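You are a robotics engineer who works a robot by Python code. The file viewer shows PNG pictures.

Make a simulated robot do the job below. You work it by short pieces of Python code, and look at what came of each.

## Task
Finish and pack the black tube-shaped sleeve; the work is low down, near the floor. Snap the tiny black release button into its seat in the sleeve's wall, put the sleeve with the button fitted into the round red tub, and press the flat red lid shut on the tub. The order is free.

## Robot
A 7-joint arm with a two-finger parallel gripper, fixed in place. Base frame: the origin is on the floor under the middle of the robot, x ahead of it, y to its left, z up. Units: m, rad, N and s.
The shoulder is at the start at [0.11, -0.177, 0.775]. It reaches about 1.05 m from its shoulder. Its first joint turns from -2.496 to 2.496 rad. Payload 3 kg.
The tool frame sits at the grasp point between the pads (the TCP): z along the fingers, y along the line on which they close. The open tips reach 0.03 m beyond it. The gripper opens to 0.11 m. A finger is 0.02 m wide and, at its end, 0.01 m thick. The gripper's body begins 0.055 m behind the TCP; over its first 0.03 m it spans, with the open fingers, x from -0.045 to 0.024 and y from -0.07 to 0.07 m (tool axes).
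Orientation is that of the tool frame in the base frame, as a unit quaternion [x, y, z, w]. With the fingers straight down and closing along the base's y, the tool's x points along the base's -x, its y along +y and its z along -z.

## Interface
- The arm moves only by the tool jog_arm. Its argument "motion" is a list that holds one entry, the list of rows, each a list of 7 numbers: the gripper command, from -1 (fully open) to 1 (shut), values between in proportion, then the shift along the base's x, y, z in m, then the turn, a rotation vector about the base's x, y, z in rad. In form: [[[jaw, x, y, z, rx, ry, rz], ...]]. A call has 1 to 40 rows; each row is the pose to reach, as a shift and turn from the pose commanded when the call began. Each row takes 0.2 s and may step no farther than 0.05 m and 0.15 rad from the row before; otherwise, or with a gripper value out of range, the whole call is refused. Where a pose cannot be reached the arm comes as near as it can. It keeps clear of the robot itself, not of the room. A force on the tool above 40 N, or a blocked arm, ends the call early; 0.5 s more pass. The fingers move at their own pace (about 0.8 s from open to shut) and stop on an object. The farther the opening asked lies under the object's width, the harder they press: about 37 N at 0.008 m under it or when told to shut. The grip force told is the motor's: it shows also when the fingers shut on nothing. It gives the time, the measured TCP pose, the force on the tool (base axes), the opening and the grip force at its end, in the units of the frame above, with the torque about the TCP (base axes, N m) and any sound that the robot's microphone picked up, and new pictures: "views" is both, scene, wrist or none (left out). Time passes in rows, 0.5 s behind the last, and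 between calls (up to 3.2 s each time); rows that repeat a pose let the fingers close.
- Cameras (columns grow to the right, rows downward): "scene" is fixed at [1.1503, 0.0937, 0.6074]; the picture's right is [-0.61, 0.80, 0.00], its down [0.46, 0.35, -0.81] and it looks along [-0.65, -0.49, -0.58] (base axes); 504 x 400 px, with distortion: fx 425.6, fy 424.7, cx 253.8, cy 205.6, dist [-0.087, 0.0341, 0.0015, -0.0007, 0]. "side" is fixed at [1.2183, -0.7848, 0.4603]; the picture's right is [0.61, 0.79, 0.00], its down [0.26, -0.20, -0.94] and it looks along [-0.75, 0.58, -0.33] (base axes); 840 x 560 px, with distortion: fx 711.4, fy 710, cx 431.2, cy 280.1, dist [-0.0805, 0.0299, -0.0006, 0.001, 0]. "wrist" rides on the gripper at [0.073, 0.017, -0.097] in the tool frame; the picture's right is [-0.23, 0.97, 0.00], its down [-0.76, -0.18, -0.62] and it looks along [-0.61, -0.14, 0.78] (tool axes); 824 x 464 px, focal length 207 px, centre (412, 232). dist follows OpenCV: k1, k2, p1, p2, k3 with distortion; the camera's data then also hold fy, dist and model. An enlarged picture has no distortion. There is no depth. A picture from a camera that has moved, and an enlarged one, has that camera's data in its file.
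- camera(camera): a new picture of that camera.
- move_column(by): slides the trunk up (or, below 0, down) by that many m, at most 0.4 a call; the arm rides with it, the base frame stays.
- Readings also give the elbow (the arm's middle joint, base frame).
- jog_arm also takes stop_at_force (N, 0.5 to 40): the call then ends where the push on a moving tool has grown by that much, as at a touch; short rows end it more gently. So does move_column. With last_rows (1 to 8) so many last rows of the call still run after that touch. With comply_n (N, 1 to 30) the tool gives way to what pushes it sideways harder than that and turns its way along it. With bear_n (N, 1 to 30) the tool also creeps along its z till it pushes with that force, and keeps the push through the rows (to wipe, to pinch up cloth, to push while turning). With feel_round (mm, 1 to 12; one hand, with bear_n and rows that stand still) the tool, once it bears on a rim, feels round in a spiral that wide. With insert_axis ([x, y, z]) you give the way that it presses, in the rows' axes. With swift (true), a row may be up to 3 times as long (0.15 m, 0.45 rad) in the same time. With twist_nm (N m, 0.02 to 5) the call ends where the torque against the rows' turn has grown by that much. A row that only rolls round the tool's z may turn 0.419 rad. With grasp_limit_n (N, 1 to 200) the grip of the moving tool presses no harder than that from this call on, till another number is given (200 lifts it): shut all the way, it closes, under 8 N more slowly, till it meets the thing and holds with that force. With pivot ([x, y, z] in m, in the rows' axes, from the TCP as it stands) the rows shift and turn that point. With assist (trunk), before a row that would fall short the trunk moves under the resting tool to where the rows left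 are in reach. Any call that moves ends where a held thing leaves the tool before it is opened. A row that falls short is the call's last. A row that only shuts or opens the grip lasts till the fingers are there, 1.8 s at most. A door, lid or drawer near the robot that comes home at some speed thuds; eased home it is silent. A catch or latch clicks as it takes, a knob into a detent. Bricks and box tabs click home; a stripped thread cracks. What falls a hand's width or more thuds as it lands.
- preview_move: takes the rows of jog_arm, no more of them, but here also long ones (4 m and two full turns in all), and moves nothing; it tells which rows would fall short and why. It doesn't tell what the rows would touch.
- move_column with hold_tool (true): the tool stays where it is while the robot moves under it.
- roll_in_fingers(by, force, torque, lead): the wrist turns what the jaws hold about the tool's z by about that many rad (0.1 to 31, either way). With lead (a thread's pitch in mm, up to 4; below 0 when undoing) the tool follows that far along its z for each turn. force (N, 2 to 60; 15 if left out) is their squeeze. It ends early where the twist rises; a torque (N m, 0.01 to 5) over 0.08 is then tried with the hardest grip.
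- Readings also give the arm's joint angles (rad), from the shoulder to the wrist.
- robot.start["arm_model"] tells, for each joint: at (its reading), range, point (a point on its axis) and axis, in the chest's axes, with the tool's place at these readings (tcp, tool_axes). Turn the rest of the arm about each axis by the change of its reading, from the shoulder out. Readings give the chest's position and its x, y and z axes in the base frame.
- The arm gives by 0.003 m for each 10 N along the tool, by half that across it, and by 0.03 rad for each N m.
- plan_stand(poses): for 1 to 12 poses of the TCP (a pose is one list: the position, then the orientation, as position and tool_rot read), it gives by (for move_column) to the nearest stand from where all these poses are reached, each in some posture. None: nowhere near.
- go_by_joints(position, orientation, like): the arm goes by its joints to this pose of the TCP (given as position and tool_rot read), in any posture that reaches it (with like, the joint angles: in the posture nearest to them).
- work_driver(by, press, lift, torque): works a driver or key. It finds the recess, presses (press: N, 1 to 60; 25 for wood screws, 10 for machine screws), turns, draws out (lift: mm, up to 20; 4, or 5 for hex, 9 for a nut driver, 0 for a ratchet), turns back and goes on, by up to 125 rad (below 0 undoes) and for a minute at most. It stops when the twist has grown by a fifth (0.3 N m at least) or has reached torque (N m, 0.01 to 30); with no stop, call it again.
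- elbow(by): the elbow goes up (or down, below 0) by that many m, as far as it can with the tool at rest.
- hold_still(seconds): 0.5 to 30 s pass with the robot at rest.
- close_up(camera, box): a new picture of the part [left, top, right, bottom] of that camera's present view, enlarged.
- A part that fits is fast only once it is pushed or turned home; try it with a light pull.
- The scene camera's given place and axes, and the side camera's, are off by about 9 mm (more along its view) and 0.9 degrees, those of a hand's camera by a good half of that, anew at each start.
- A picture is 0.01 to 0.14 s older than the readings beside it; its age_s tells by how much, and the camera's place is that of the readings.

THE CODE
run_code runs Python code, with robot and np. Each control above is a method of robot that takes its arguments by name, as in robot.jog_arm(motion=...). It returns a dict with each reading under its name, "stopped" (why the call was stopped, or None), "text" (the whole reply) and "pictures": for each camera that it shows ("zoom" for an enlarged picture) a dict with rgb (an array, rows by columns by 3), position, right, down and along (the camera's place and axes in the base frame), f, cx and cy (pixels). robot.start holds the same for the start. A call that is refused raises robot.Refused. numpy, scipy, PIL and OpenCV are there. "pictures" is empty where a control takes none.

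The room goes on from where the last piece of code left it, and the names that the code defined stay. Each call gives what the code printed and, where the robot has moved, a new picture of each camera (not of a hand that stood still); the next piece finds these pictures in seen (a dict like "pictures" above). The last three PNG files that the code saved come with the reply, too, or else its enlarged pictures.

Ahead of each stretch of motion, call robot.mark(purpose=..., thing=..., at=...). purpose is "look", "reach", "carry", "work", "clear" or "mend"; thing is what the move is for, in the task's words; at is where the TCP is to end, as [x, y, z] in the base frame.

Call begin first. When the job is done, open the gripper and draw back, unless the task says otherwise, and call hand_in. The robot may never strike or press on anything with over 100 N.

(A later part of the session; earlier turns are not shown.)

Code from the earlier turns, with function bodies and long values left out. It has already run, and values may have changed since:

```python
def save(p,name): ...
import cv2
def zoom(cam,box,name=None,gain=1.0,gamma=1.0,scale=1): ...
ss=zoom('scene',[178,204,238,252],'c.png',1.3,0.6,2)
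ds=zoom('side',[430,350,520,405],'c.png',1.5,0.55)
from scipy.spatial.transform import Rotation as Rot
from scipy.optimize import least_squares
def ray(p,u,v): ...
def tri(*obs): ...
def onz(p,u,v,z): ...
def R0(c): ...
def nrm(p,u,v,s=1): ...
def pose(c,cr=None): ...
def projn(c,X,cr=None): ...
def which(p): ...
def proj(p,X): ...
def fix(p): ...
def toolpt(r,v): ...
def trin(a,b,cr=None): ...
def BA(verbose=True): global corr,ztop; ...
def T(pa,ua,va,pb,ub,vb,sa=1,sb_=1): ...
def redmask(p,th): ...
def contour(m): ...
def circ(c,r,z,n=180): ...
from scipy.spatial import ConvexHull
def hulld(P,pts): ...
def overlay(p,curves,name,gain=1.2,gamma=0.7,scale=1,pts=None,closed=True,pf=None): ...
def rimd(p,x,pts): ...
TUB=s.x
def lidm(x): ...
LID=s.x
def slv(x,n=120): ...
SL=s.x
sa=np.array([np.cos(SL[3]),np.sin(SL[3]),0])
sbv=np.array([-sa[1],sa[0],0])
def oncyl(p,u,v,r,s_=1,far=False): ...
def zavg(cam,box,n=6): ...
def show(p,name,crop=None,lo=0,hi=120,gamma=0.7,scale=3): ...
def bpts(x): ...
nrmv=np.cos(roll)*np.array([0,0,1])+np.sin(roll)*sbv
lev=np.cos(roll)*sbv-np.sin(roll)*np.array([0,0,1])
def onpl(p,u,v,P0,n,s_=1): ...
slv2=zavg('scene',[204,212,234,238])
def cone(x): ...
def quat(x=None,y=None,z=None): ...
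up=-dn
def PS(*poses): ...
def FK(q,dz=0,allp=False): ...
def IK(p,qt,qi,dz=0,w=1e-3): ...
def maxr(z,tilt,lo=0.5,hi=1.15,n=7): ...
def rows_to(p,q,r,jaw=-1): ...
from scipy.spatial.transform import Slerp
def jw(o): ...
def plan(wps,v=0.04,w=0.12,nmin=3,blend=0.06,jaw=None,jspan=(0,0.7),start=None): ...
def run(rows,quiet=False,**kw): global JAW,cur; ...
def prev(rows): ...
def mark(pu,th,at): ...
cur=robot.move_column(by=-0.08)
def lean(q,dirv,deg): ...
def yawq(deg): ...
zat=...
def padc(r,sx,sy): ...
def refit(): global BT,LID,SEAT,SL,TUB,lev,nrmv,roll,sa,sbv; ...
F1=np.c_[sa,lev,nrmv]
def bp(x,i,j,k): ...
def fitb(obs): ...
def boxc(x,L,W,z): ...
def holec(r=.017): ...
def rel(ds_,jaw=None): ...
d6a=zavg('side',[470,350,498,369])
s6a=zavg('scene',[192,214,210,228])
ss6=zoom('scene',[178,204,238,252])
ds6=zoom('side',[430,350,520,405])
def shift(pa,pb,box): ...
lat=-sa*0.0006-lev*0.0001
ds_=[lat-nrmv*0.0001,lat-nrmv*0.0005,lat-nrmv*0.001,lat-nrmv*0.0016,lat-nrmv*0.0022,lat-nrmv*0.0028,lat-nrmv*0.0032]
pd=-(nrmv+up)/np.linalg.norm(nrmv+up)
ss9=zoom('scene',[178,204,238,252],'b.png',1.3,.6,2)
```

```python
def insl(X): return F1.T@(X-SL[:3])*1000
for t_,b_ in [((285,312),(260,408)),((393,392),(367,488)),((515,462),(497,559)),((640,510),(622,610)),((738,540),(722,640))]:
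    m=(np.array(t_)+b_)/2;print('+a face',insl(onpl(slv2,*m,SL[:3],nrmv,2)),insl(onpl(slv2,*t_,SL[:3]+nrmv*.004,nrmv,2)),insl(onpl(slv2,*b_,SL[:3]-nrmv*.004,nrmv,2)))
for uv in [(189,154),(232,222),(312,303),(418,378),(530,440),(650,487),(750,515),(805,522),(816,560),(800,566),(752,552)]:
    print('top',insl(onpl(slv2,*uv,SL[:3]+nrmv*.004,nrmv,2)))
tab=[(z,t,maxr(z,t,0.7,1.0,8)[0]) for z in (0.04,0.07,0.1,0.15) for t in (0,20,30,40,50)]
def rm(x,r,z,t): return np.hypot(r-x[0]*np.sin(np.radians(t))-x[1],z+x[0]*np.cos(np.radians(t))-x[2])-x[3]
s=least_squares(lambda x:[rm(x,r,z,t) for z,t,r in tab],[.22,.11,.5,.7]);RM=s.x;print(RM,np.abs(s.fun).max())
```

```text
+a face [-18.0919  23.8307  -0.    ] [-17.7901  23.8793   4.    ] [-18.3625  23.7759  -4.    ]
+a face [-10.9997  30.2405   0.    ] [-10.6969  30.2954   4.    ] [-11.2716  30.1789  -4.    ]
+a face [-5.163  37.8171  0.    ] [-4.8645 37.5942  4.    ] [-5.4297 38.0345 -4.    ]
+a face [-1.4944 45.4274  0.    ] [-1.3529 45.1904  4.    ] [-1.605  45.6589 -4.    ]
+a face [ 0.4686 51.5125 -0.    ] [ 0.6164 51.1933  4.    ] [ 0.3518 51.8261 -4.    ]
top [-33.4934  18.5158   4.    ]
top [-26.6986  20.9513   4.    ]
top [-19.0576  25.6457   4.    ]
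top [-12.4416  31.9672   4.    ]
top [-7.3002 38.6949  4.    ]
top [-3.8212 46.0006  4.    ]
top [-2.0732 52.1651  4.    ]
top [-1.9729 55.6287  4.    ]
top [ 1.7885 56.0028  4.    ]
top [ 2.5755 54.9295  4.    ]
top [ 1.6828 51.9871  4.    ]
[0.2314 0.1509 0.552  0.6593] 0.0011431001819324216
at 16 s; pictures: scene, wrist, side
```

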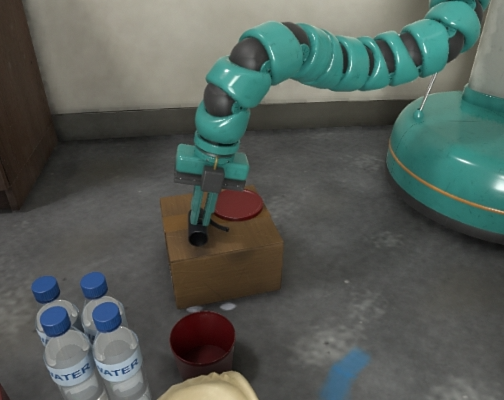

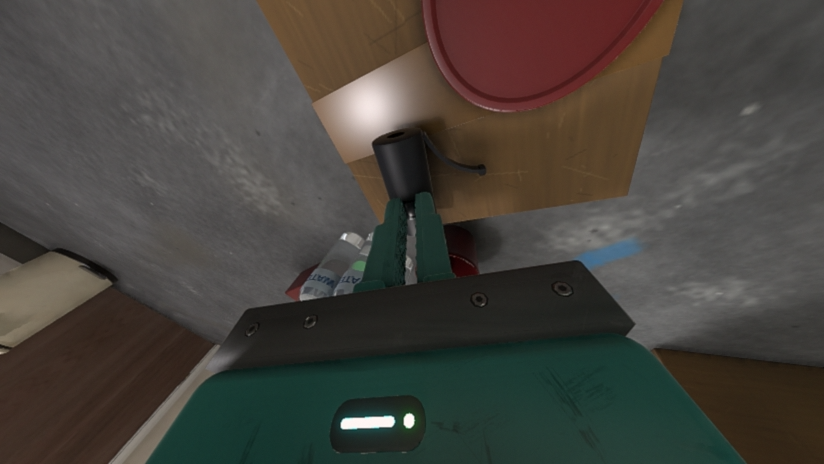

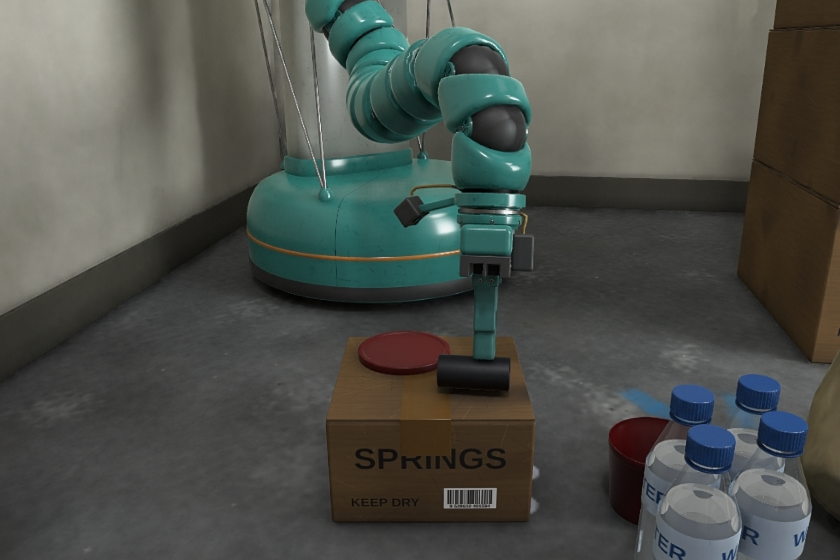

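```python
def boxp(x,y,z,st_=0.004):
    g=[np.linspace(a,b,max(2,int(np.ceil(abs(b-a)/st_))+1)) for a,b in (x,y,z)]
    P=np.stack(np.meshgrid(*g,indexing='ij'),-1);m=np.zeros(P.shape[:3],bool);m[[0,-1]]=1;m[:,[0,-1]]=1;m[:,:,[0,-1]]=1;return P[m]
def grip_pts(o):
    F=[]
    for s_ in (-1,1):
        F+=[boxp((-.01,.01),(s_*o/2,s_*(o/2+.010)),(.005,.03),.003),boxp((-.01,.01),(s_*o/2,s_*(o/2+.015)),(-.045,.005),.003),boxp((-.012,.012),(s_*o/2,s_*(o/2+.018)),(-.075,-.043))]
    B=[boxp((-.024,.024),(-.07,.07),(-.11,-.055),.005),boxp((-.045,-.024),(-.022,.022),(-.1,-.055),.005),boxp((.058,.1),(0,.04),(-.128,-.085),.006),boxp((-.045,.045),(-.045,.045),(-.26,-.11),.02)]
    return np.vstack(F),np.vstack(B)
LC=np.array([(-33,17.8),(-26.3,20),(-18.5,24.7),(-11.7,31.1),(-6.2,38.2),(-2.6,45.7),(-0.8,51.8),(-2,56.3),(2.5,56.3)])/1000
tt=np.linspace(0,2*np.pi,48,endpoint=False)
SP=np.vstack([np.c_[np.full(48,a),.017*np.cos(tt),.017*np.sin(tt)] for a in(-.036,.036)]+[np.c_[LC,np.full(len(LC),n)] for n in(-.004,.004)]+[boxp((.003,.0165),(-.005,.005),(.017,.021))])
def tubd(P):
    r=np.hypot(P[:,0]-TUB[0],P[:,1]-TUB[1]);A=np.array([.042,0]);B=np.array([.049,TUB[3]-.001]);X=np.c_[r,P[:,2]]
    t=np.clip((X-A)@(B-A)/((B-A)@(B-A)),0,1);return np.linalg.norm(X-A-np.outer(t,B-A),axis=1)-.001
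def tubin(P): return .041+.007*P[:,2]/TUB[3]-np.hypot(P[:,0]-TUB[0],P[:,1]-TUB[1])
def reachm(p,R):
    W=p-RM[0]*R[:,2];return RM[3]-np.hypot(np.hypot(W[0]-.11,W[1]+.177)+.11-RM[1],W[2]-RM[2])
def grasp(phi,sgn,dl=30.5,depth=0.004):
    d=np.radians(dl);t=np.array([np.sin(d),np.cos(d),0]);n=np.array([np.cos(d),-np.sin(d),0]);N=np.array([0,0,1.]);f=np.radians(phi)
    z=-(N*np.cos(f)+t*np.sin(f));y=sgn*n;R=np.c_[np.cross(y,z),y,z];c=np.array([-.0066,.0385,0])
    tip=c-N*(depth-.01*abs(np.sin(f)));return tip-.03*z,R
def place(yaw,th,c,ca=0,h=0.0195,pitch=0):
    y=np.radians(yaw);th=np.radians(th);hd=np.array([np.cos(y),np.sin(y),0]);a=np.array([hd[1],-hd[0],0]);l=hd*np.cos(th)+up*np.sin(th)
    R=Rot.from_rotvec(hd*np.radians(pitch)).as_matrix()@np.c_[a,l,np.cross(a,l)]
    return np.array([TUB[0],TUB[1],h])-hd*c+a*ca,R
GF,GB=grip_pts(0.012);res=[]
for sgn in (-1,1):
  for phi in (0,10,20,30):
    gp,gR=grasp(phi,sgn)
    for yaw in range(-75,76,15):
      for th in (36,42,48,55):
        for c in (0,0.002):
            o,R=place(yaw,th,c);p=o+R@gp;Rt=R@gR
            m=(tubin(SP@R.T+o).min(),tubd(GF@Rt.T+p).min(),tubd(GB@Rt.T+p).min(),reachm(p,Rt))
            res.append((sgn,phi,yaw,th,c*1000,*[round(x*1000,1) for x in m],round(np.degrees(np.arccos(-Rt[2,2])))))
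res=np.array(res);ok=res[(res[:,5]>1)&(res[:,6]>2)&(res[:,7]>4)];ok=ok[np.argsort(-ok[:,8])];print(len(ok));print(ok[:45])
```

```text
308
[[ -1.   10.  -15.   55.    2.    1.9   6.8  14.6  29.2  47. ]
 [  1.   10.  -15.   55.    2.    1.9   6.8  14.6  29.2  47. ]
 [ -1.   10.    0.   55.    2.    1.9   6.8  14.6  27.6  47. ]
 [  1.   10.    0.   55.    2.    1.9   6.8  14.6  27.6  47. ]
 [  1.   10.  -15.   55.    0.    2.8   7.3  13.1  27.5  47. ]
 [ -1.   10.  -15.   55.    0.    2.8   7.3  13.1  27.5  47. ]
 [  1.   10.    0.   55.    0.    2.8   7.3  13.1  25.8  47. ]
 [ -1.   10.    0.   55.    0.    2.8   7.3  13.1  25.8  47. ]
 [ -1.    0.    0.   48.    2.    1.9   4.7   7.9  25.6  48. ]
 [  1.    0.    0.   48.    2.    1.9   4.7   7.9  25.6  48. ]
 [  1.    0.    0.   48.    0.    2.8   3.6   6.4  23.9  48. ]
 [ -1.    0.    0.   48.    0.    2.8   3.6   6.5  23.9  48. ]
 [ -1.    0.  -15.   48.    2.    1.9   4.7   7.9  20.7  48. ]
 [  1.    0.  -15.   48.    2.    1.9   4.7   7.9  20.7  48. ]
 [ -1.   20.  -15.   55.    2.    1.9  10.5  21.   19.7  39. ]
 [  1.   20.  -15.   55.    2.    1.9  10.5  20.9  19.7  39. ]
 [  1.    0.  -15.   48.    0.    2.8   3.6   6.4  19.   48. ]
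 [ -1.    0.  -15.   48.    0.    2.8   3.6   6.5  19.   48. ]
 [ -1.   10.  -30.   55.    2.    1.9   6.8  14.6  18.4  47. ]
 [  1.   10.  -30.   55.    2.    1.9   6.8  14.6  18.4  47. ]
 [ -1.    0.   15.   48.    2.    1.9   4.7   7.9  18.   48. ]
 [ -1.   20.  -15.   55.    0.    2.8   8.7  19.9  18.   39. ]
 [  1.   20.  -15.   55.    0.    2.8   8.7  19.8  18.   39. ]
 [  1.    0.   15.   48.    2.    1.9   4.7   7.9  18.   48. ]
 [  1.   20.  -30.   55.    2.    1.9  10.5  20.9  17.8  39. ]
 [ -1.   20.  -30.   55.    2.    1.9  10.5  21.   17.8  39. ]
 [  1.   10.  -30.   55.    0.    2.8   7.3  13.1  17.   47. ]
 [ -1.   10.  -30.   55.    0.    2.8   7.3  13.1  17.   47. ]
 [  1.    0.   15.   48.    0.    2.8   3.6   6.4  16.5  48. ]
 [ -1.    0.   15.   48.    0.    2.8   3.6   6.5  16.5  48. ]
 [ -1.   20.  -30.   55.    0.    2.8   8.7  19.9  16.2  39. ]
 [  1.   20.  -30.   55.    0.    2.8   8.7  19.8  16.2  39. ]
 [ -1.   10.  -15.   48.    2.    1.9   5.5  14.5  15.5  40. ]
 [  1.   10.  -15.   48.    2.    1.9   5.5  14.2  15.5  40. ]
 [  1.   10.  -15.   48.    0.    2.8   3.6  13.   13.8  40. ]
 [ -1.   10.  -15.   48.    0.    2.8   3.6  13.5  13.8  40. ]
 [ -1.   10.   15.   55.    2.    1.9   6.8  14.6  13.6  47. ]
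 [  1.   10.   15.   55.    2.    1.9   6.8  14.6  13.6  47. ]
 [  1.   10.    0.   48.    2.    1.9   5.5  14.2  13.4  40. ]
 [ -1.   10.    0.   48.    2.    1.9   5.5  14.5  13.4  40. ]
 [ -1.   10.   15.   55.    0.    2.8   7.3  13.1  12.1  47. ]
 [  1.   10.   15.   55.    0.    2.8   7.3  13.1  12.1  47. ]
 [  1.   10.    0.   48.    0.    2.8   3.6  13.   11.7  40. ]
 [ -1.   10.    0.   48.    0.    2.8   3.6  13.5  11.7  40. ]
 [ -1.   20.    0.   55.    2.    1.9  10.5  21.   11.2  39. ]]
at 16 s; pictures: none, as the robot has not moved
```

```python
gp,gR=grasp(6,-1,depth=0.0022)
SO=SL[:3]-sa*0.0008-sbv*0.001
pG=SO+F1@gp;RG=F1@gR;qG=Rot.from_matrix(RG).as_quat()
for o_ in (0.016,0.003):
    F,B=grip_pts(o_);X=F@RG.T+pG;Xs=(X-SO)@F1;print('box',X[:,2].min()-0.1198,'tube',np.hypot(Xs[:,1],Xs[:,2]).min()-.017,'lid',np.hypot(*(X[:,:2]-LID[:2]).T).min()-LID[2])
o,R=place(-8,53,0);pT=o+R@gp;RT=R@gR;qT=Rot.from_matrix(RT).as_quat()
print(pT,tubin(SP@R.T+o).min(),tubd(GF@RT.T+pT).min(),tubd(GB@RT.T+pT).min(),reachm(pT,RT),(GB@RT.T+pT)[:,2].min())
def PV(wps): return robot.preview_move(motion=[[[float(v) for v in rows_to(p,q,cur)] for p,q in wps]])['text']
print(PV([(np.array(cur['position'])+nrmv*.015,cur['tool_rot']),(pG-RG[:,2]*.04,qG),(pG,qG),(pG+up*.05,qG),(pT+up*.13,qT),(pT+up*.07,qT),(pT,qT),(pT-up*.008,qT)]))
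```

```text
box 0.0015246062840468533 tube 0.003795506736066618 lid 0.00282493937572411
box 0.0022936323436838074 tube 0.007094466672581609 lid 0.0088775192373243
[ 0.8593 -0.2226  0.0697] 0.0028165896018242723 0.005805459606809188 0.012384582702015964 0.02949325318503193 0.06325204902845226
every row is in reach
at 16 s; pictures: scene, wrist, side
```

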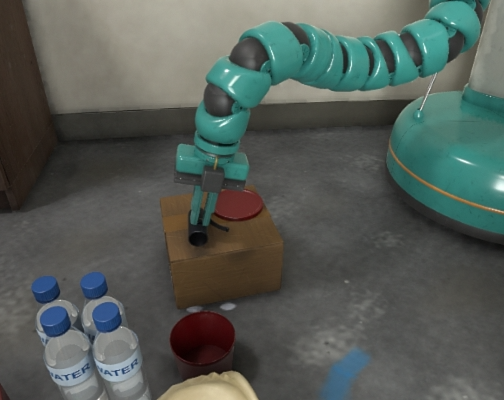

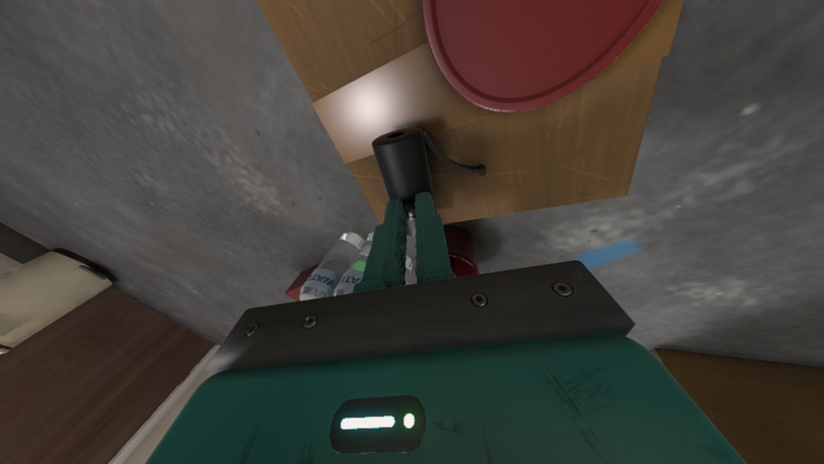

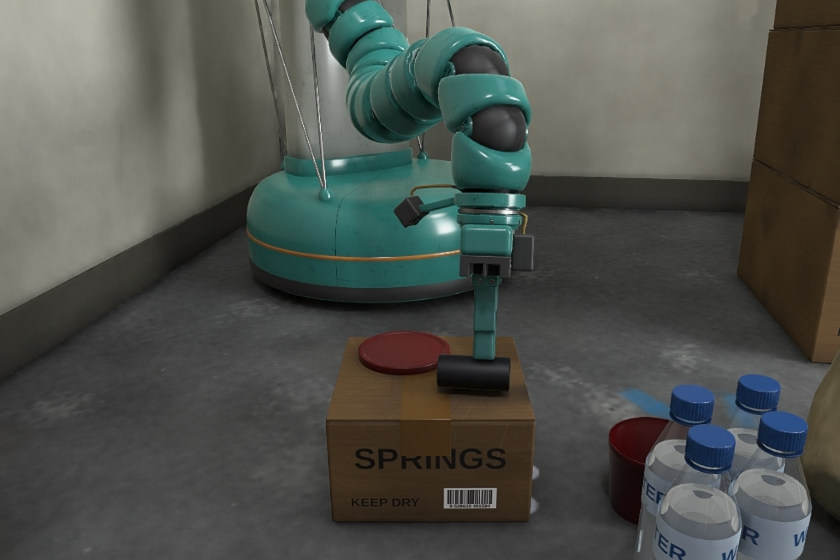

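```python
mark('clear','tiny black release button',np.array(cur['position'])-up*0.0037)
rows=rel([-up*0.0015,-up*0.003,-up*0.0038])+rel([-up*0.0038],jw(0.015))
r10=run(rows)
pH=pG-RG[:,2]*0.013
rows=plan([(np.array(cur['position'])+nrmv*.016,cur['tool_rot']),(pG-RG[:,2]*.036,qG),(pH,qG)],v=0.01,w=0.13,blend=0.05)
pv=prev(rows);print(len(rows),pv)
def poses(rows,c=None):
    c=c or cur
    return [(np.array(c['position'])+r[1:4],(Rot.from_rotvec(r[4:])*Rot.from_quat(c['tool_rot'])).as_matrix()) for r in rows]
F,B=grip_pts(0.015)
cl=[]
for p,R in poses(rows):
    Xs=(F@R.T+p-SO)@F1;db_=np.linalg.norm(np.maximum(np.abs(Xs-[.0097,0,.019])-[.007,.005,.002],0),axis=1).min();cl.append((round((np.hypot(Xs[:,1],Xs[:,2]).min()-.017)*1000,1),round(db_*1000,1)))
print(np.array(cl).T)
if pv.startswith('every') and np.array(cl)[1:].min()>1.5:
    mark('reach','black tube-shaped sleeve',pH)
    r11=run(rows)
    ss11=zoom('scene',[178,204,238,252],'a.png',1.5,.6,2);ds11=zoom('side',[430,345,520,405],'b.png',1.5,.6);w11=zoom('wrist',[350,135,480,225],'c.png',1.6,.55)
```

```text
t: 17.5
position: [0.7201, -0.3472, 0.1818]
tool_rot: [-0.386, 0.915, -0.108, 0.044]
wrist_force: [-0.1, 0.7, 0.7]
wrist_torque: [0.01, 0.01, 0.05]
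opening: 0.0151
gripper_force: 0.1
joint angles: [-0.449, 0.271, 0.522, 0.23, 0.555, -0.585, -0.986]
elbow: [0.4669, -0.2656, 0.3869]
joints allow a turn about the tool's z of: [4.189, -1.92]
trunk travel left (down, up): [-0.002, 0.888]
chest position: [0.0004, -0.0007, 0.6102]
chest axes: [[1.0, 0.0, -0.002], [0.0, 1.0, 0.0017], [0.002, -0.0017, 1.0]]
17 every row is in reach
[[ 2.   4.9  9.6 14.2 15.6 15.9 16.3 17.1 18.1 19.6 21.9 23.6 20.5 15.1 11.3  9.3  8.7]
 [ 2.1  2.1  5.1  9.8 11.6 11.9 12.1 12.7 13.6 15.1 18.2 21.2 20.2 18.1 17.6 17.6 17.5]]
t: 21.2
position: [0.6834, -0.3284, 0.1664]
tool_rot: [0.778, -0.607, 0.156, 0.041]
wrist_force: [0.1, -0.3, 0.0]
wrist_torque: [0.02, 0.02, 0.0]
opening: 0.0151
gripper_force: 0.0
joint angles: [-0.349, 0.183, 0.517, 0.349, 0.649, -0.618, -1.749]
elbow: [0.4237, -0.2878, 0.3519]
joints allow a turn about the tool's z of: [5.061, -1.222]
trunk travel left (down, up): [-0.002, 0.888]
chest position: [0.0003, -0.0008, 0.6102]
chest axes: [[1.0, 0.0, -0.0017], [0.0, 1.0, 0.0017], [0.0017, -0.0017, 1.0]]
at 21 s; pictures: scene, wrist, side, a.png, b.png, c.png
```

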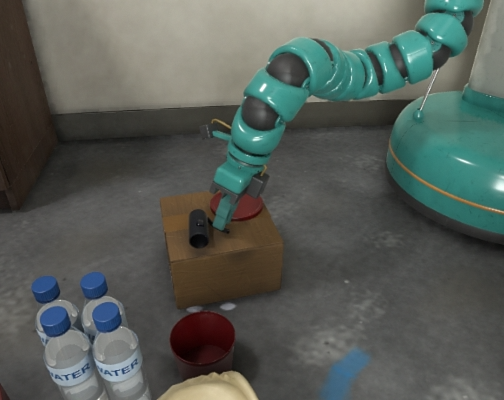

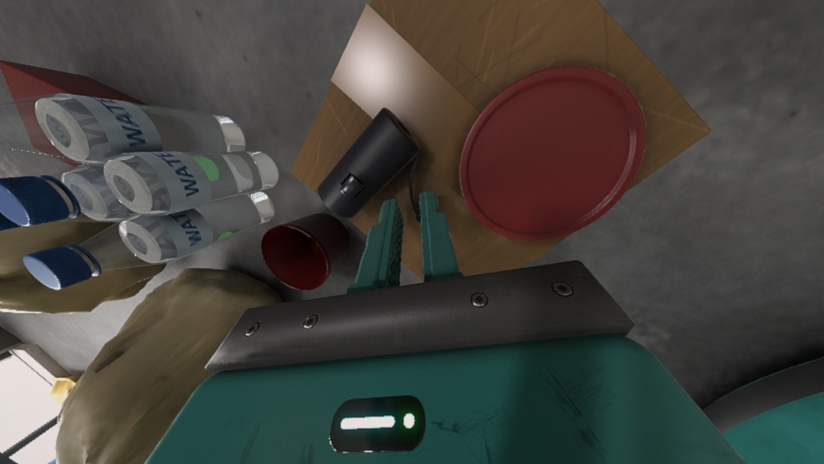

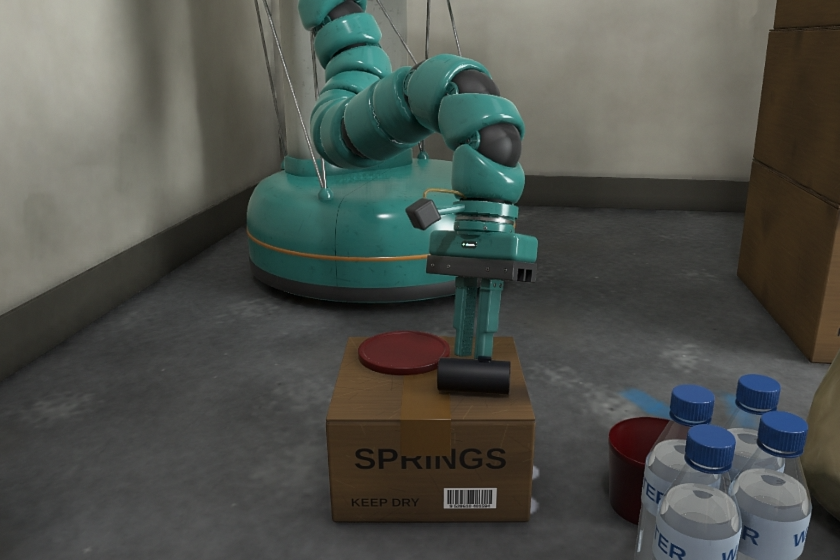

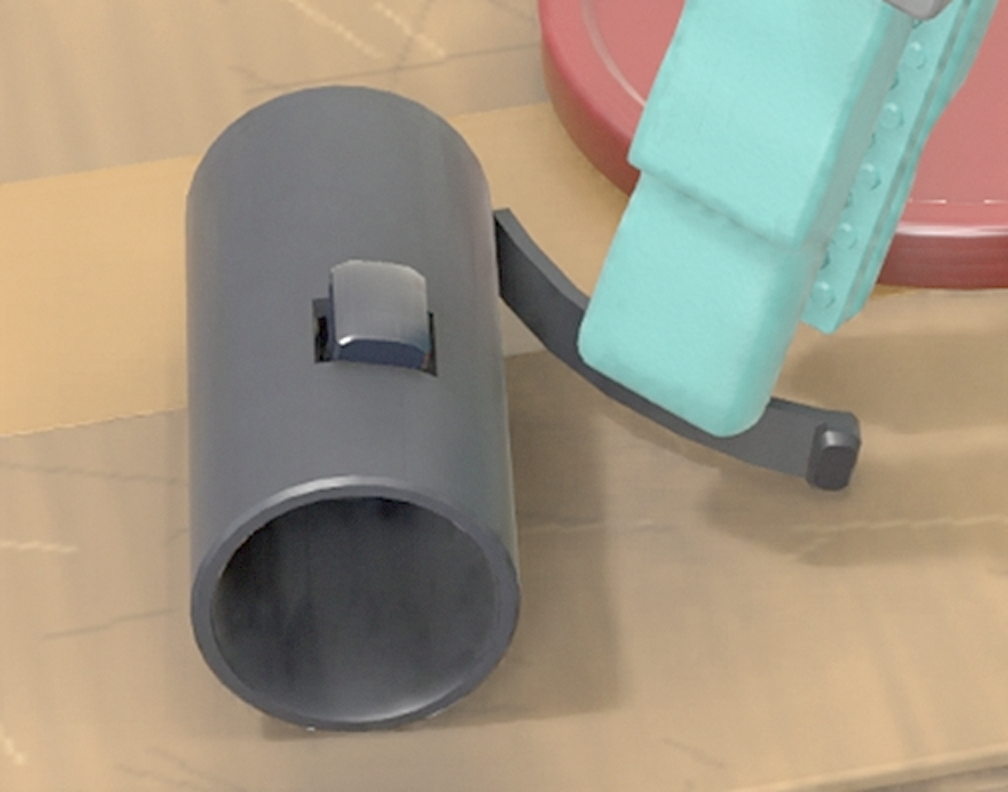

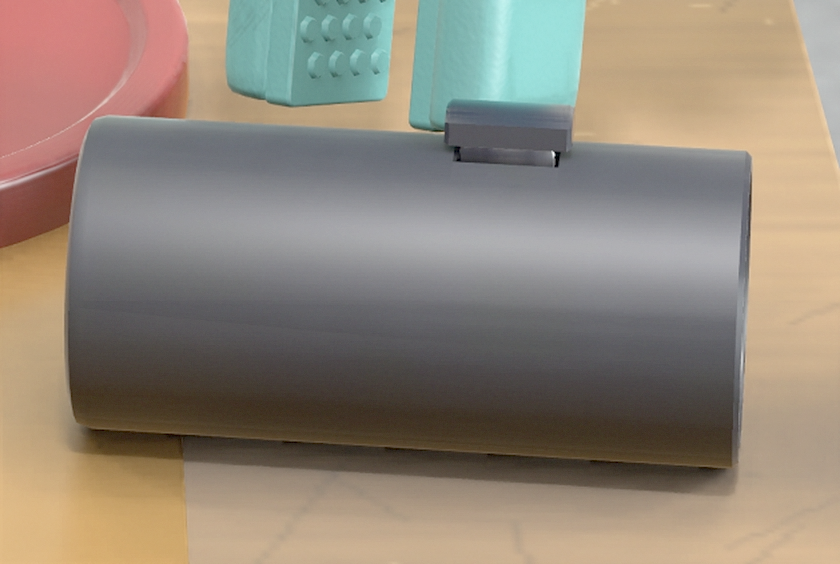

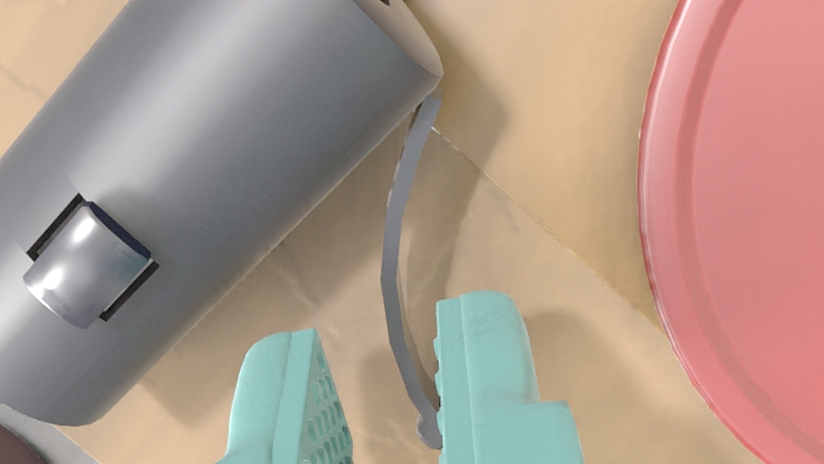

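```python
W11=seen['wrist'];wt11=zoom('wrist',[240,195,380,300])
def fittool(obs,r):
    s=least_squares(lambda x:np.concatenate([(proj(p,padc(r,*m)+x)-np.array(uv)/(2 if which(p)=='scene' else 1))/p['f']*1e4 for p,m,uv in obs]),np.zeros(3),x_scale=1e-3)
    print('tool offset mm',s.x*1000,s.fun.round(1));return s.x
e11=fittool([(ds11,(1,1),(290,107)),(ds11,(-1,1),(386,101)),(ss11,(-1,1),(833,334))],r11)
SO=SL[:3]-sa*0.00045+sbv*0.0002;pG=SO+F1@gp
d=pG-(np.array(cur['position'])+e11)+up*0.0003;print(d, RG.T@d)
mark('reach','black tube-shaped sleeve',pG)
r12=run(rel([d*.2,d*.5,d*.78,d*.93,d]),stop_at_force=4)
ss12=zoom('scene',[178,204,238,252],'a.png',1.5,.6,2);w12=zoom('wrist',[350,135,480,235],'c.png',1.6,.55)
print(pG)
```

```text
tool offset mm [0.3336 1.9063 0.5979] [-3.6 -0.8  1.6 -2.5 -0.9  3.9]
[ 0.0015 -0.0036 -0.0118] [0.0001 0.0009 0.0124]
t: 22.5
position: [0.6862, -0.3316, 0.1541]
tool_rot: [0.778, -0.607, 0.156, 0.041]
wrist_force: [0.4, 0.0, -0.4]
wrist_torque: [0.02, -0.01, 0.03]
opening: 0.0151
gripper_force: 0.1
joint angles: [-0.365, 0.182, 0.511, 0.333, 0.628, -0.604, -1.768]
elbow: [0.4248, -0.2865, 0.3469]
joints allow a turn about the tool's z of: [5.061, -1.222]
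trunk travel left (down, up): [-0.002, 0.888]
chest position: [0.0003, -0.0008, 0.6102]
chest axes: [[1.0, 0.0, -0.0018], [0.0, 1.0, 0.0017], [0.0018, -0.0017, 1.0]]
[ 0.6852 -0.3301  0.1549]
at 23 s; pictures: scene, wrist, side, a.png, c.png
```

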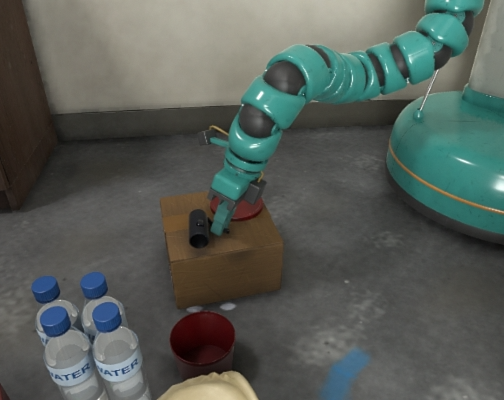

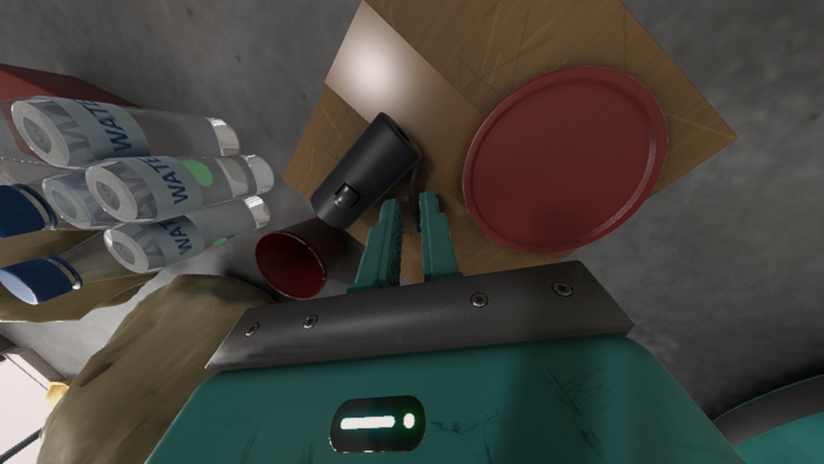

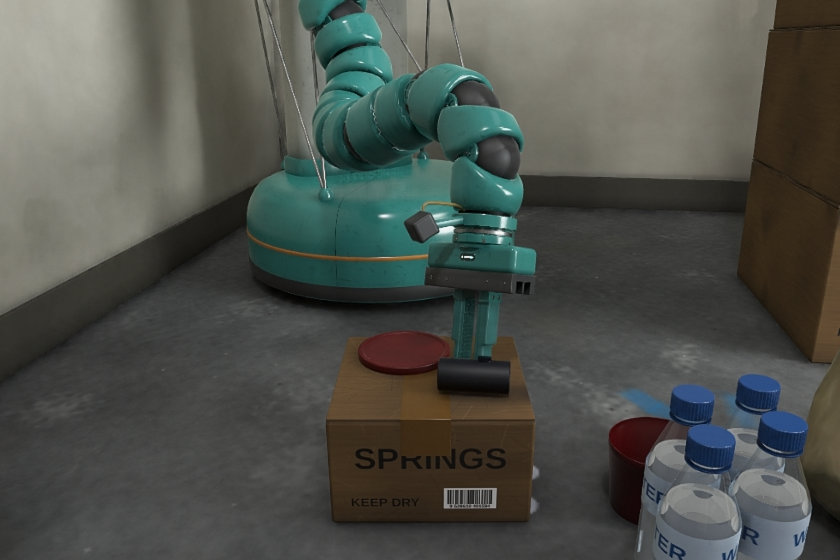

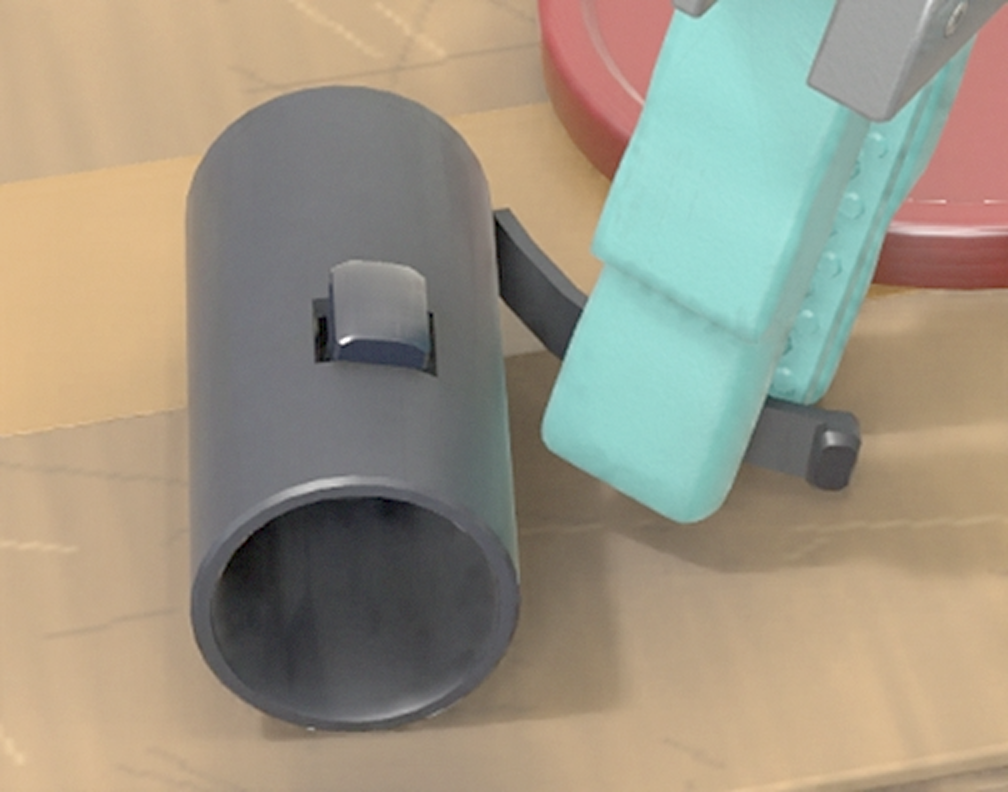

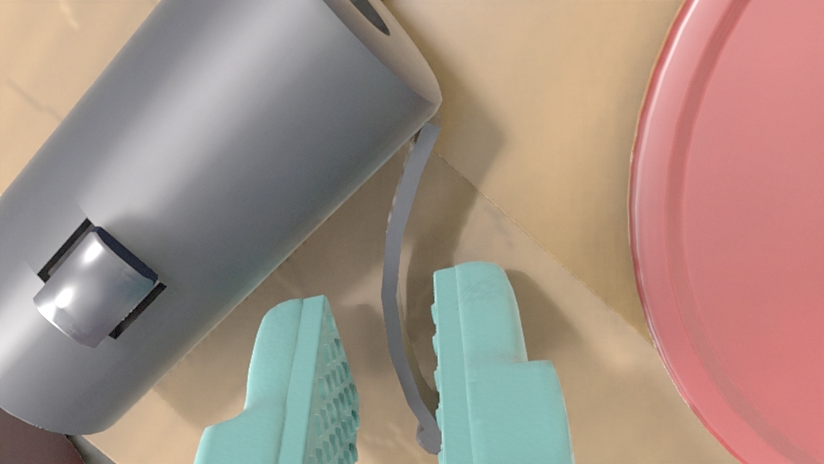

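```python
mark('reach','black tube-shaped sleeve',pG)
r13=run([[1.0,0,0,0,0,0,0]],grasp_limit_n=16)
ss13=zoom('scene',[178,204,238,252],'a.png',1.5,.6,2);ds13=zoom('side',[430,345,520,405],'b.png',1.5,.6);w13=zoom('wrist',[295,100,465,240],'c.png',1.6,.55)
```

```text
t: 23.5
position: [0.6867, -0.3317, 0.1539]
tool_rot: [0.778, -0.607, 0.156, 0.042]
wrist_force: [0.9, -0.3, -0.5]
mean force: [0.12, 0.01, -0.1]
wrist_torque: [-0.01, 0.01, -0.02]
opening: 0.0033
gripper_force: 27.8
joint angles: [-0.367, 0.182, 0.511, 0.333, 0.625, -0.602, -1.77]
elbow: [0.4248, -0.2865, 0.3469]
joints allow a turn about the tool's z of: [5.061, -1.222]
trunk travel left (down, up): [-0.002, 0.888]
chest position: [0.0003, -0.0008, 0.6102]
chest axes: [[1.0, 0.0, -0.0018], [0.0, 1.0, 0.0017], [0.0018, -0.0017, 1.0]]
at 24 s; pictures: scene, wrist, side, a.png, b.png, c.png
```

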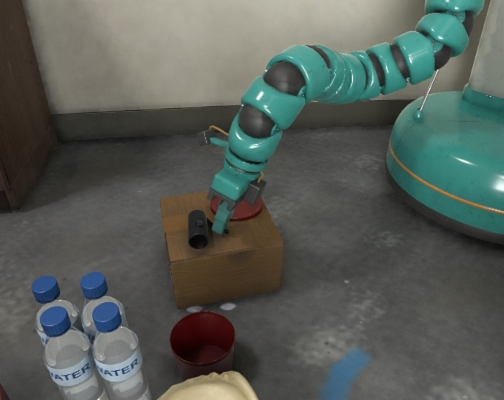

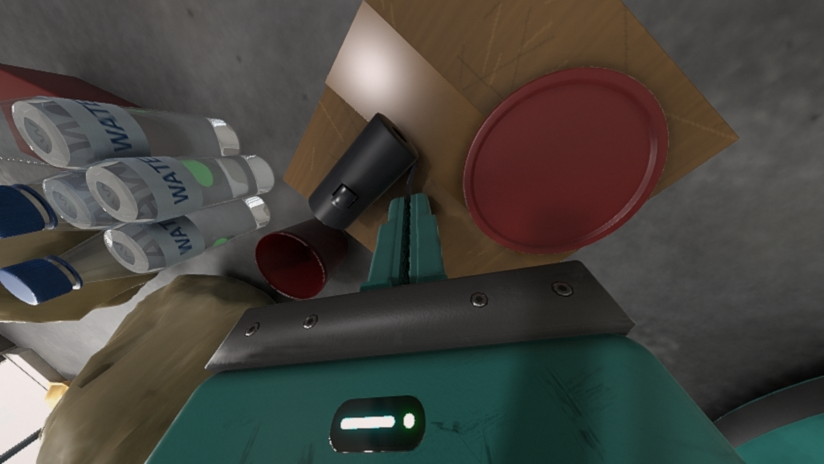

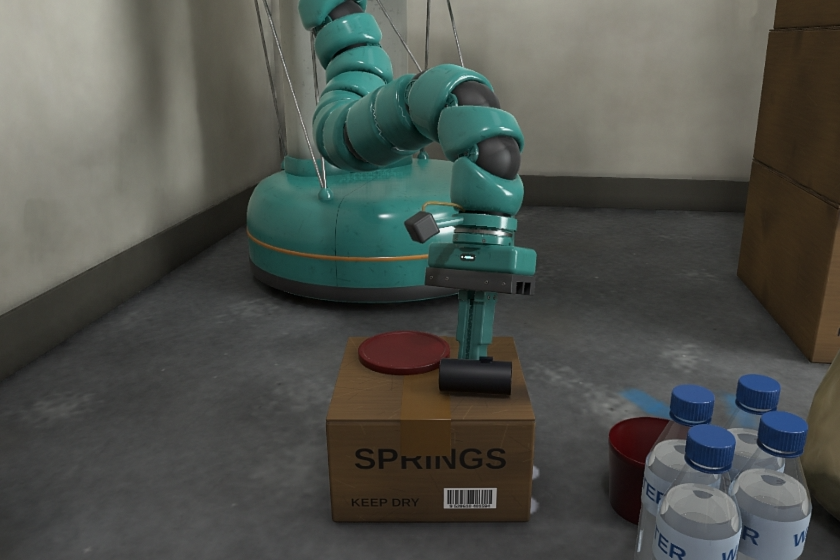

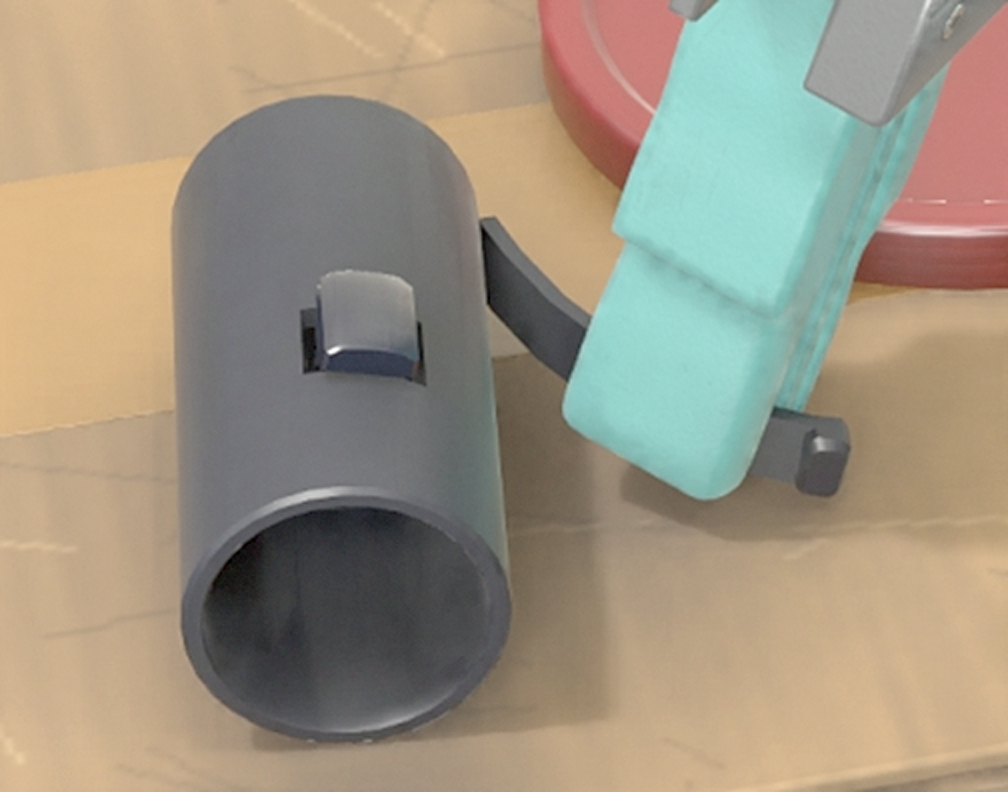

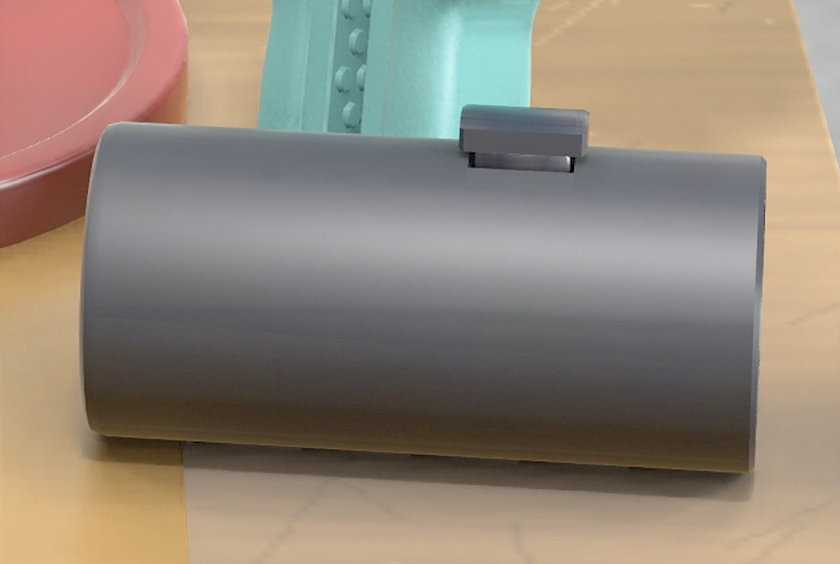

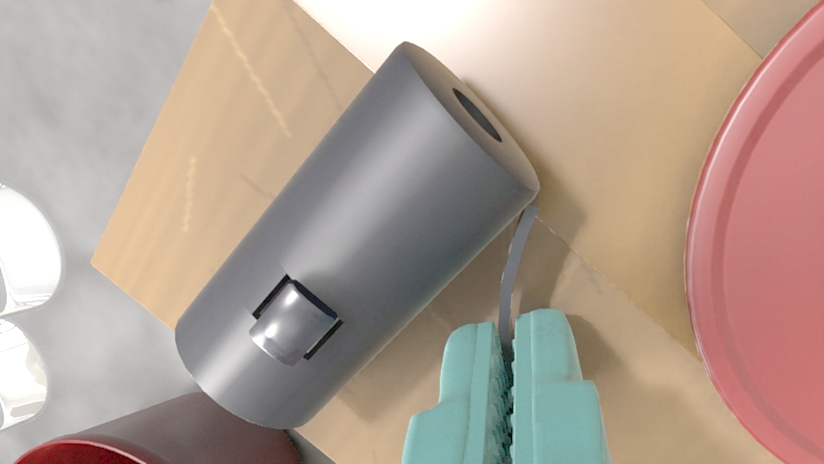

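```python
for uv in [(283,298),(262,281),(225,269),(180,271)]:
    print(uv,[onz(W11,*uv,z)[:2] for z in (0.0,0.05,0.1)])
print('tub in wrist',onz(W11,296,258,TUB[3]))
SO=SO+sa*0.00155-sbv*0.0013;FS=Rot.from_rotvec(up*np.radians(.3)).as_matrix()@F1
Rc=Rot.from_quat(cur['tool_rot']).as_matrix();pc=np.array(cur['position'])+[0,0.001,0.0004]
gp=FS.T@(pc-SO);gR=FS.T@Rc
BOX=np.array([(0.6824,-0.5095),(0.8004,-0.3498),(0.6427,-0.2302),(0.5234,-0.3891)]);BH=ConvexHull(BOX).equations
BOT=np.array([(0.992,-0.3745),(0.948,-0.330),(1.014,-0.315),(0.970,-0.2707)])
def boxd(P):
    h=(P[:,:2]@BH[:,:2].T+BH[:,2]).max(1);v=P[:,2]-0.12;return np.where((h<0)&(v<0),np.maximum(h,v),np.hypot(np.maximum(h,0),np.maximum(v,0)))
def cyld(P,c,r,zt):
    h=np.hypot(P[:,0]-c[0],P[:,1]-c[1])-r;v=P[:,2]-zt;return np.where((h<0)&(v<0),np.maximum(h,v),np.hypot(np.maximum(h,0),np.maximum(v,0)))
def botd(P): return min(cyld(P,b,.032,.205).min() for b in BOT)
o,R=place(-8,53,0,h=0.106);pT=o+R@gp;RT=R@gR;qT=Rot.from_matrix(RT).as_quat()
sl_=Slerp([0,1],Rot.from_quat([cur['tool_rot'],qT]))
p0=np.array(cur['position'])
rows=plan([(p0+[0,0,0.035],sl_(0.02).as_quat()),([0.79,-0.25,0.215],sl_(0.7).as_quat()),(pT+[-0.004,0,0.03],qT),(pT,qT)],v=0.02,w=0.135,blend=0.05)
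SPt=(SP-gp)@gR;F,B=grip_pts(0.004)
for p,R_ in poses(rows):
    A=SPt@R_.T+p;G=np.vstack([F,B])@R_.T+p
    print(p,np.round(np.array([boxd(A).min(),cyld(A,LID,LID[2],LID[3]).min(),boxd(G).min(),botd(np.vstack([A,G])),tubd(A).min()])*1000))
print(len(rows),prev(rows))
```

```text
(283, 298) [array([ 0.9748, -0.072 ]), array([ 0.9193, -0.1268]), array([ 0.8638, -0.1815])]
(262, 281) [array([ 1.014 , -0.1073]), array([ 0.9514, -0.1557]), array([ 0.8889, -0.2041])]
(225, 269) [array([ 1.0965, -0.1221]), array([ 1.0192, -0.1678]), array([ 0.9418, -0.2136])]
(180, 271) [array([ 1.2237, -0.0955]), array([ 1.1235, -0.1461]), array([ 1.0233, -0.1966])]
tub in wrist [ 0.8532 -0.23    0.0762]
[ 0.6868 -0.3317  0.155 ] [  0.  28.   2. 155. 111.]
[ 0.6869 -0.3315  0.1582] [  3.  28.   5. 155. 113.]
[ 0.6873 -0.3313  0.1635] [  8.  29.  11. 155. 115.]
[ 0.6879 -0.3307  0.1704] [ 15.  32.  17. 155. 118.]
[ 0.6893 -0.3296  0.178 ] [ 21.  35.  25. 154. 122.]
[ 0.692  -0.3275  0.1849] [ 27.  39.  32. 152. 124.]
[ 0.6967 -0.3238  0.1898] [ 30.  43.  37. 148. 125.]
[ 0.7033 -0.3186  0.1928] [ 30.  46.  40. 144. 124.]
[ 0.7108 -0.3127  0.195 ] [ 28.  51.  42. 139. 122.]
[ 0.7184 -0.3066  0.1969] [ 27.  57.  45. 135. 121.]
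[ 0.726  -0.3006  0.1988] [ 26.  63.  46. 130. 120.]
[ 0.7336 -0.2946  0.2007] [ 25.  66.  47. 126. 118.]
[ 0.7412 -0.2886  0.2027] [ 24.  70.  50. 121. 116.]
[ 0.7488 -0.2826  0.2046] [ 23.  76.  56. 117. 114.]
[ 0.7564 -0.2766  0.2065] [ 23.  83.  64. 113. 107.]
[ 0.764  -0.2706  0.2084] [ 25.  92.  71. 109.  99.]
[ 0.7716 -0.2645  0.2103] [ 31. 103.  78. 106.  90.]
[ 0.7794 -0.2586  0.2119] [ 40. 115.  85. 102.  83.]
[ 0.7878 -0.2529  0.2123] [ 51. 129.  92.  99.  76.]
[ 0.7972 -0.2476  0.2106] [ 56. 144.  98.  95.  68.]
[ 0.8075 -0.2426  0.207 ] [ 57. 156.  91.  90.  61.]
[ 0.8184 -0.2379  0.2024] [ 59. 162.  89.  85.  55.]
[ 0.8293 -0.2333  0.1974] [ 65. 170.  87.  78.  52.]
[ 0.8392 -0.2291  0.1923] [ 73. 178.  81.  70.  49.]
[ 0.8468 -0.226   0.1863] [ 80. 185.  76.  63.  45.]
[ 0.8521 -0.2241  0.1791] [ 85. 190.  73.  59.  38.]
[ 0.8554 -0.223   0.1717] [ 88. 194.  69.  56.  31.]
[ 0.8575 -0.2224  0.165 ] [ 90. 196.  66.  55.  25.]
[ 0.8589 -0.2221  0.16  ] [ 91. 197.  65.  54.  21.]
[ 0.8596 -0.222   0.1569] [ 92. 198.  64.  53.  19.]
[ 0.8599 -0.2219  0.1558] [ 92. 198.  63.  53.  18.]
31 every row is in reach
at 24 s; pictures: scene, wrist, side
```

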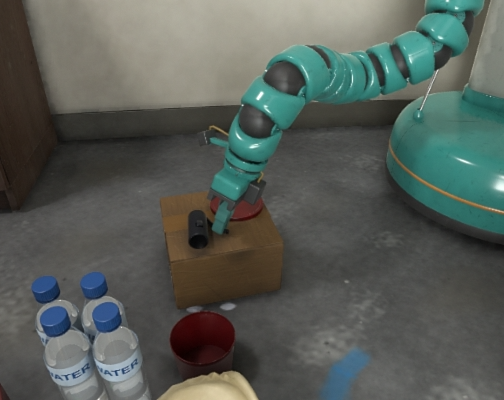

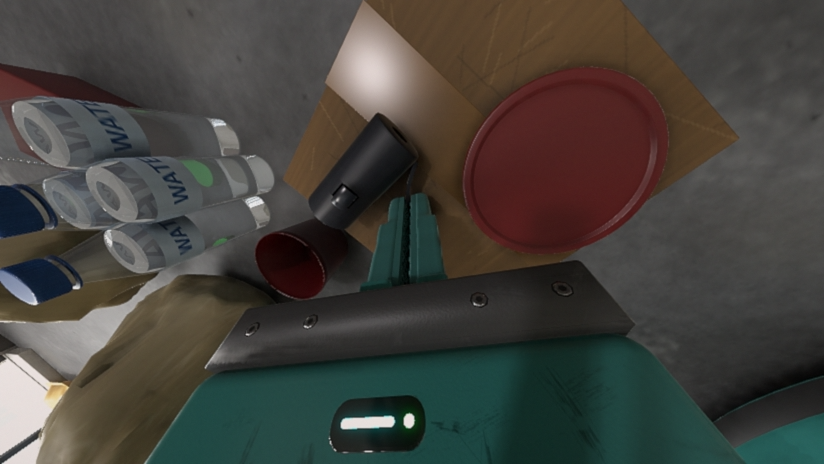

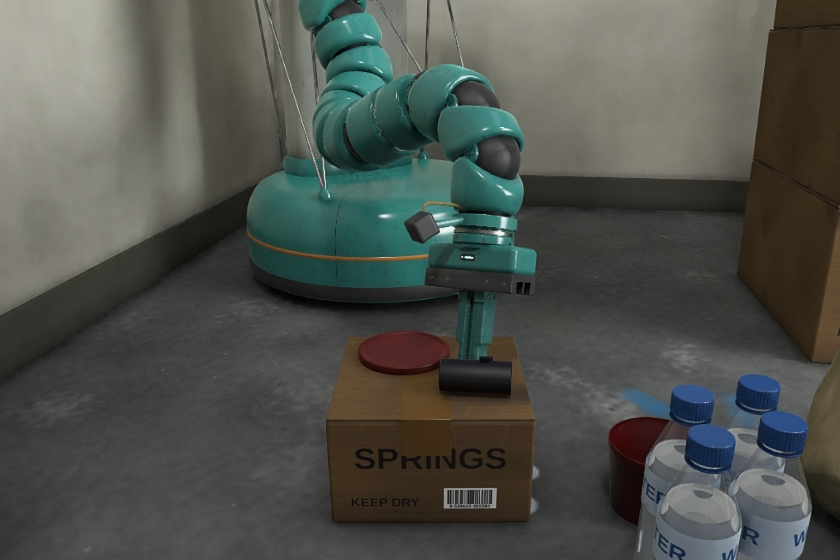

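```python
mark('carry','black tube-shaped sleeve',pT)
r14=run(rows)
s14=zat('scene',[TUB[0],TUB[1],0.11],55);d14=zat('side',[TUB[0],TUB[1],0.115],85);w14=zoom('wrist',[295,100,465,240],'c.png',1.6,.55)
def slcurves(r,e=np.zeros(3)):
    A=SPt@Rot.from_quat(r['tool_rot']).as_matrix().T+r['position']+e
    return [A[:48],A[48:96],np.vstack([A[96:105],A[105:114][::-1]]),circ(TUB,TUB[2],TUB[3])]
overlay(s14,slcurves(cur),'a.png',1.5,.6,2);overlay(d14,slcurves(cur),'b.png',1.5,.6,1)
```

```text
t: 30.1
position: [0.8588, -0.2205, 0.1565]
tool_rot: [0.297, 0.865, 0.102, 0.391]
wrist_force: [0.2, -0.1, -0.4]
wrist_torque: [-0.02, 0.01, 0.03]
opening: 0.0035
gripper_force: 15.7
joint angles: [-0.635, 0.25, 0.457, 0.157, 0.604, -0.258, 0.602]
elbow: [0.4677, -0.1938, 0.3276]
joints allow a turn about the tool's z of: [5.411, -3.665]
trunk travel left (down, up): [-0.002, 0.888]
chest position: [0.0005, -0.0005, 0.6103]
chest axes: [[1.0, 0.0001, -0.0021], [-0.0001, 1.0, 0.0014], [0.0021, -0.0014, 1.0]]
at 30 s; pictures: scene, wrist, side, c.png, a.png, b.png
```

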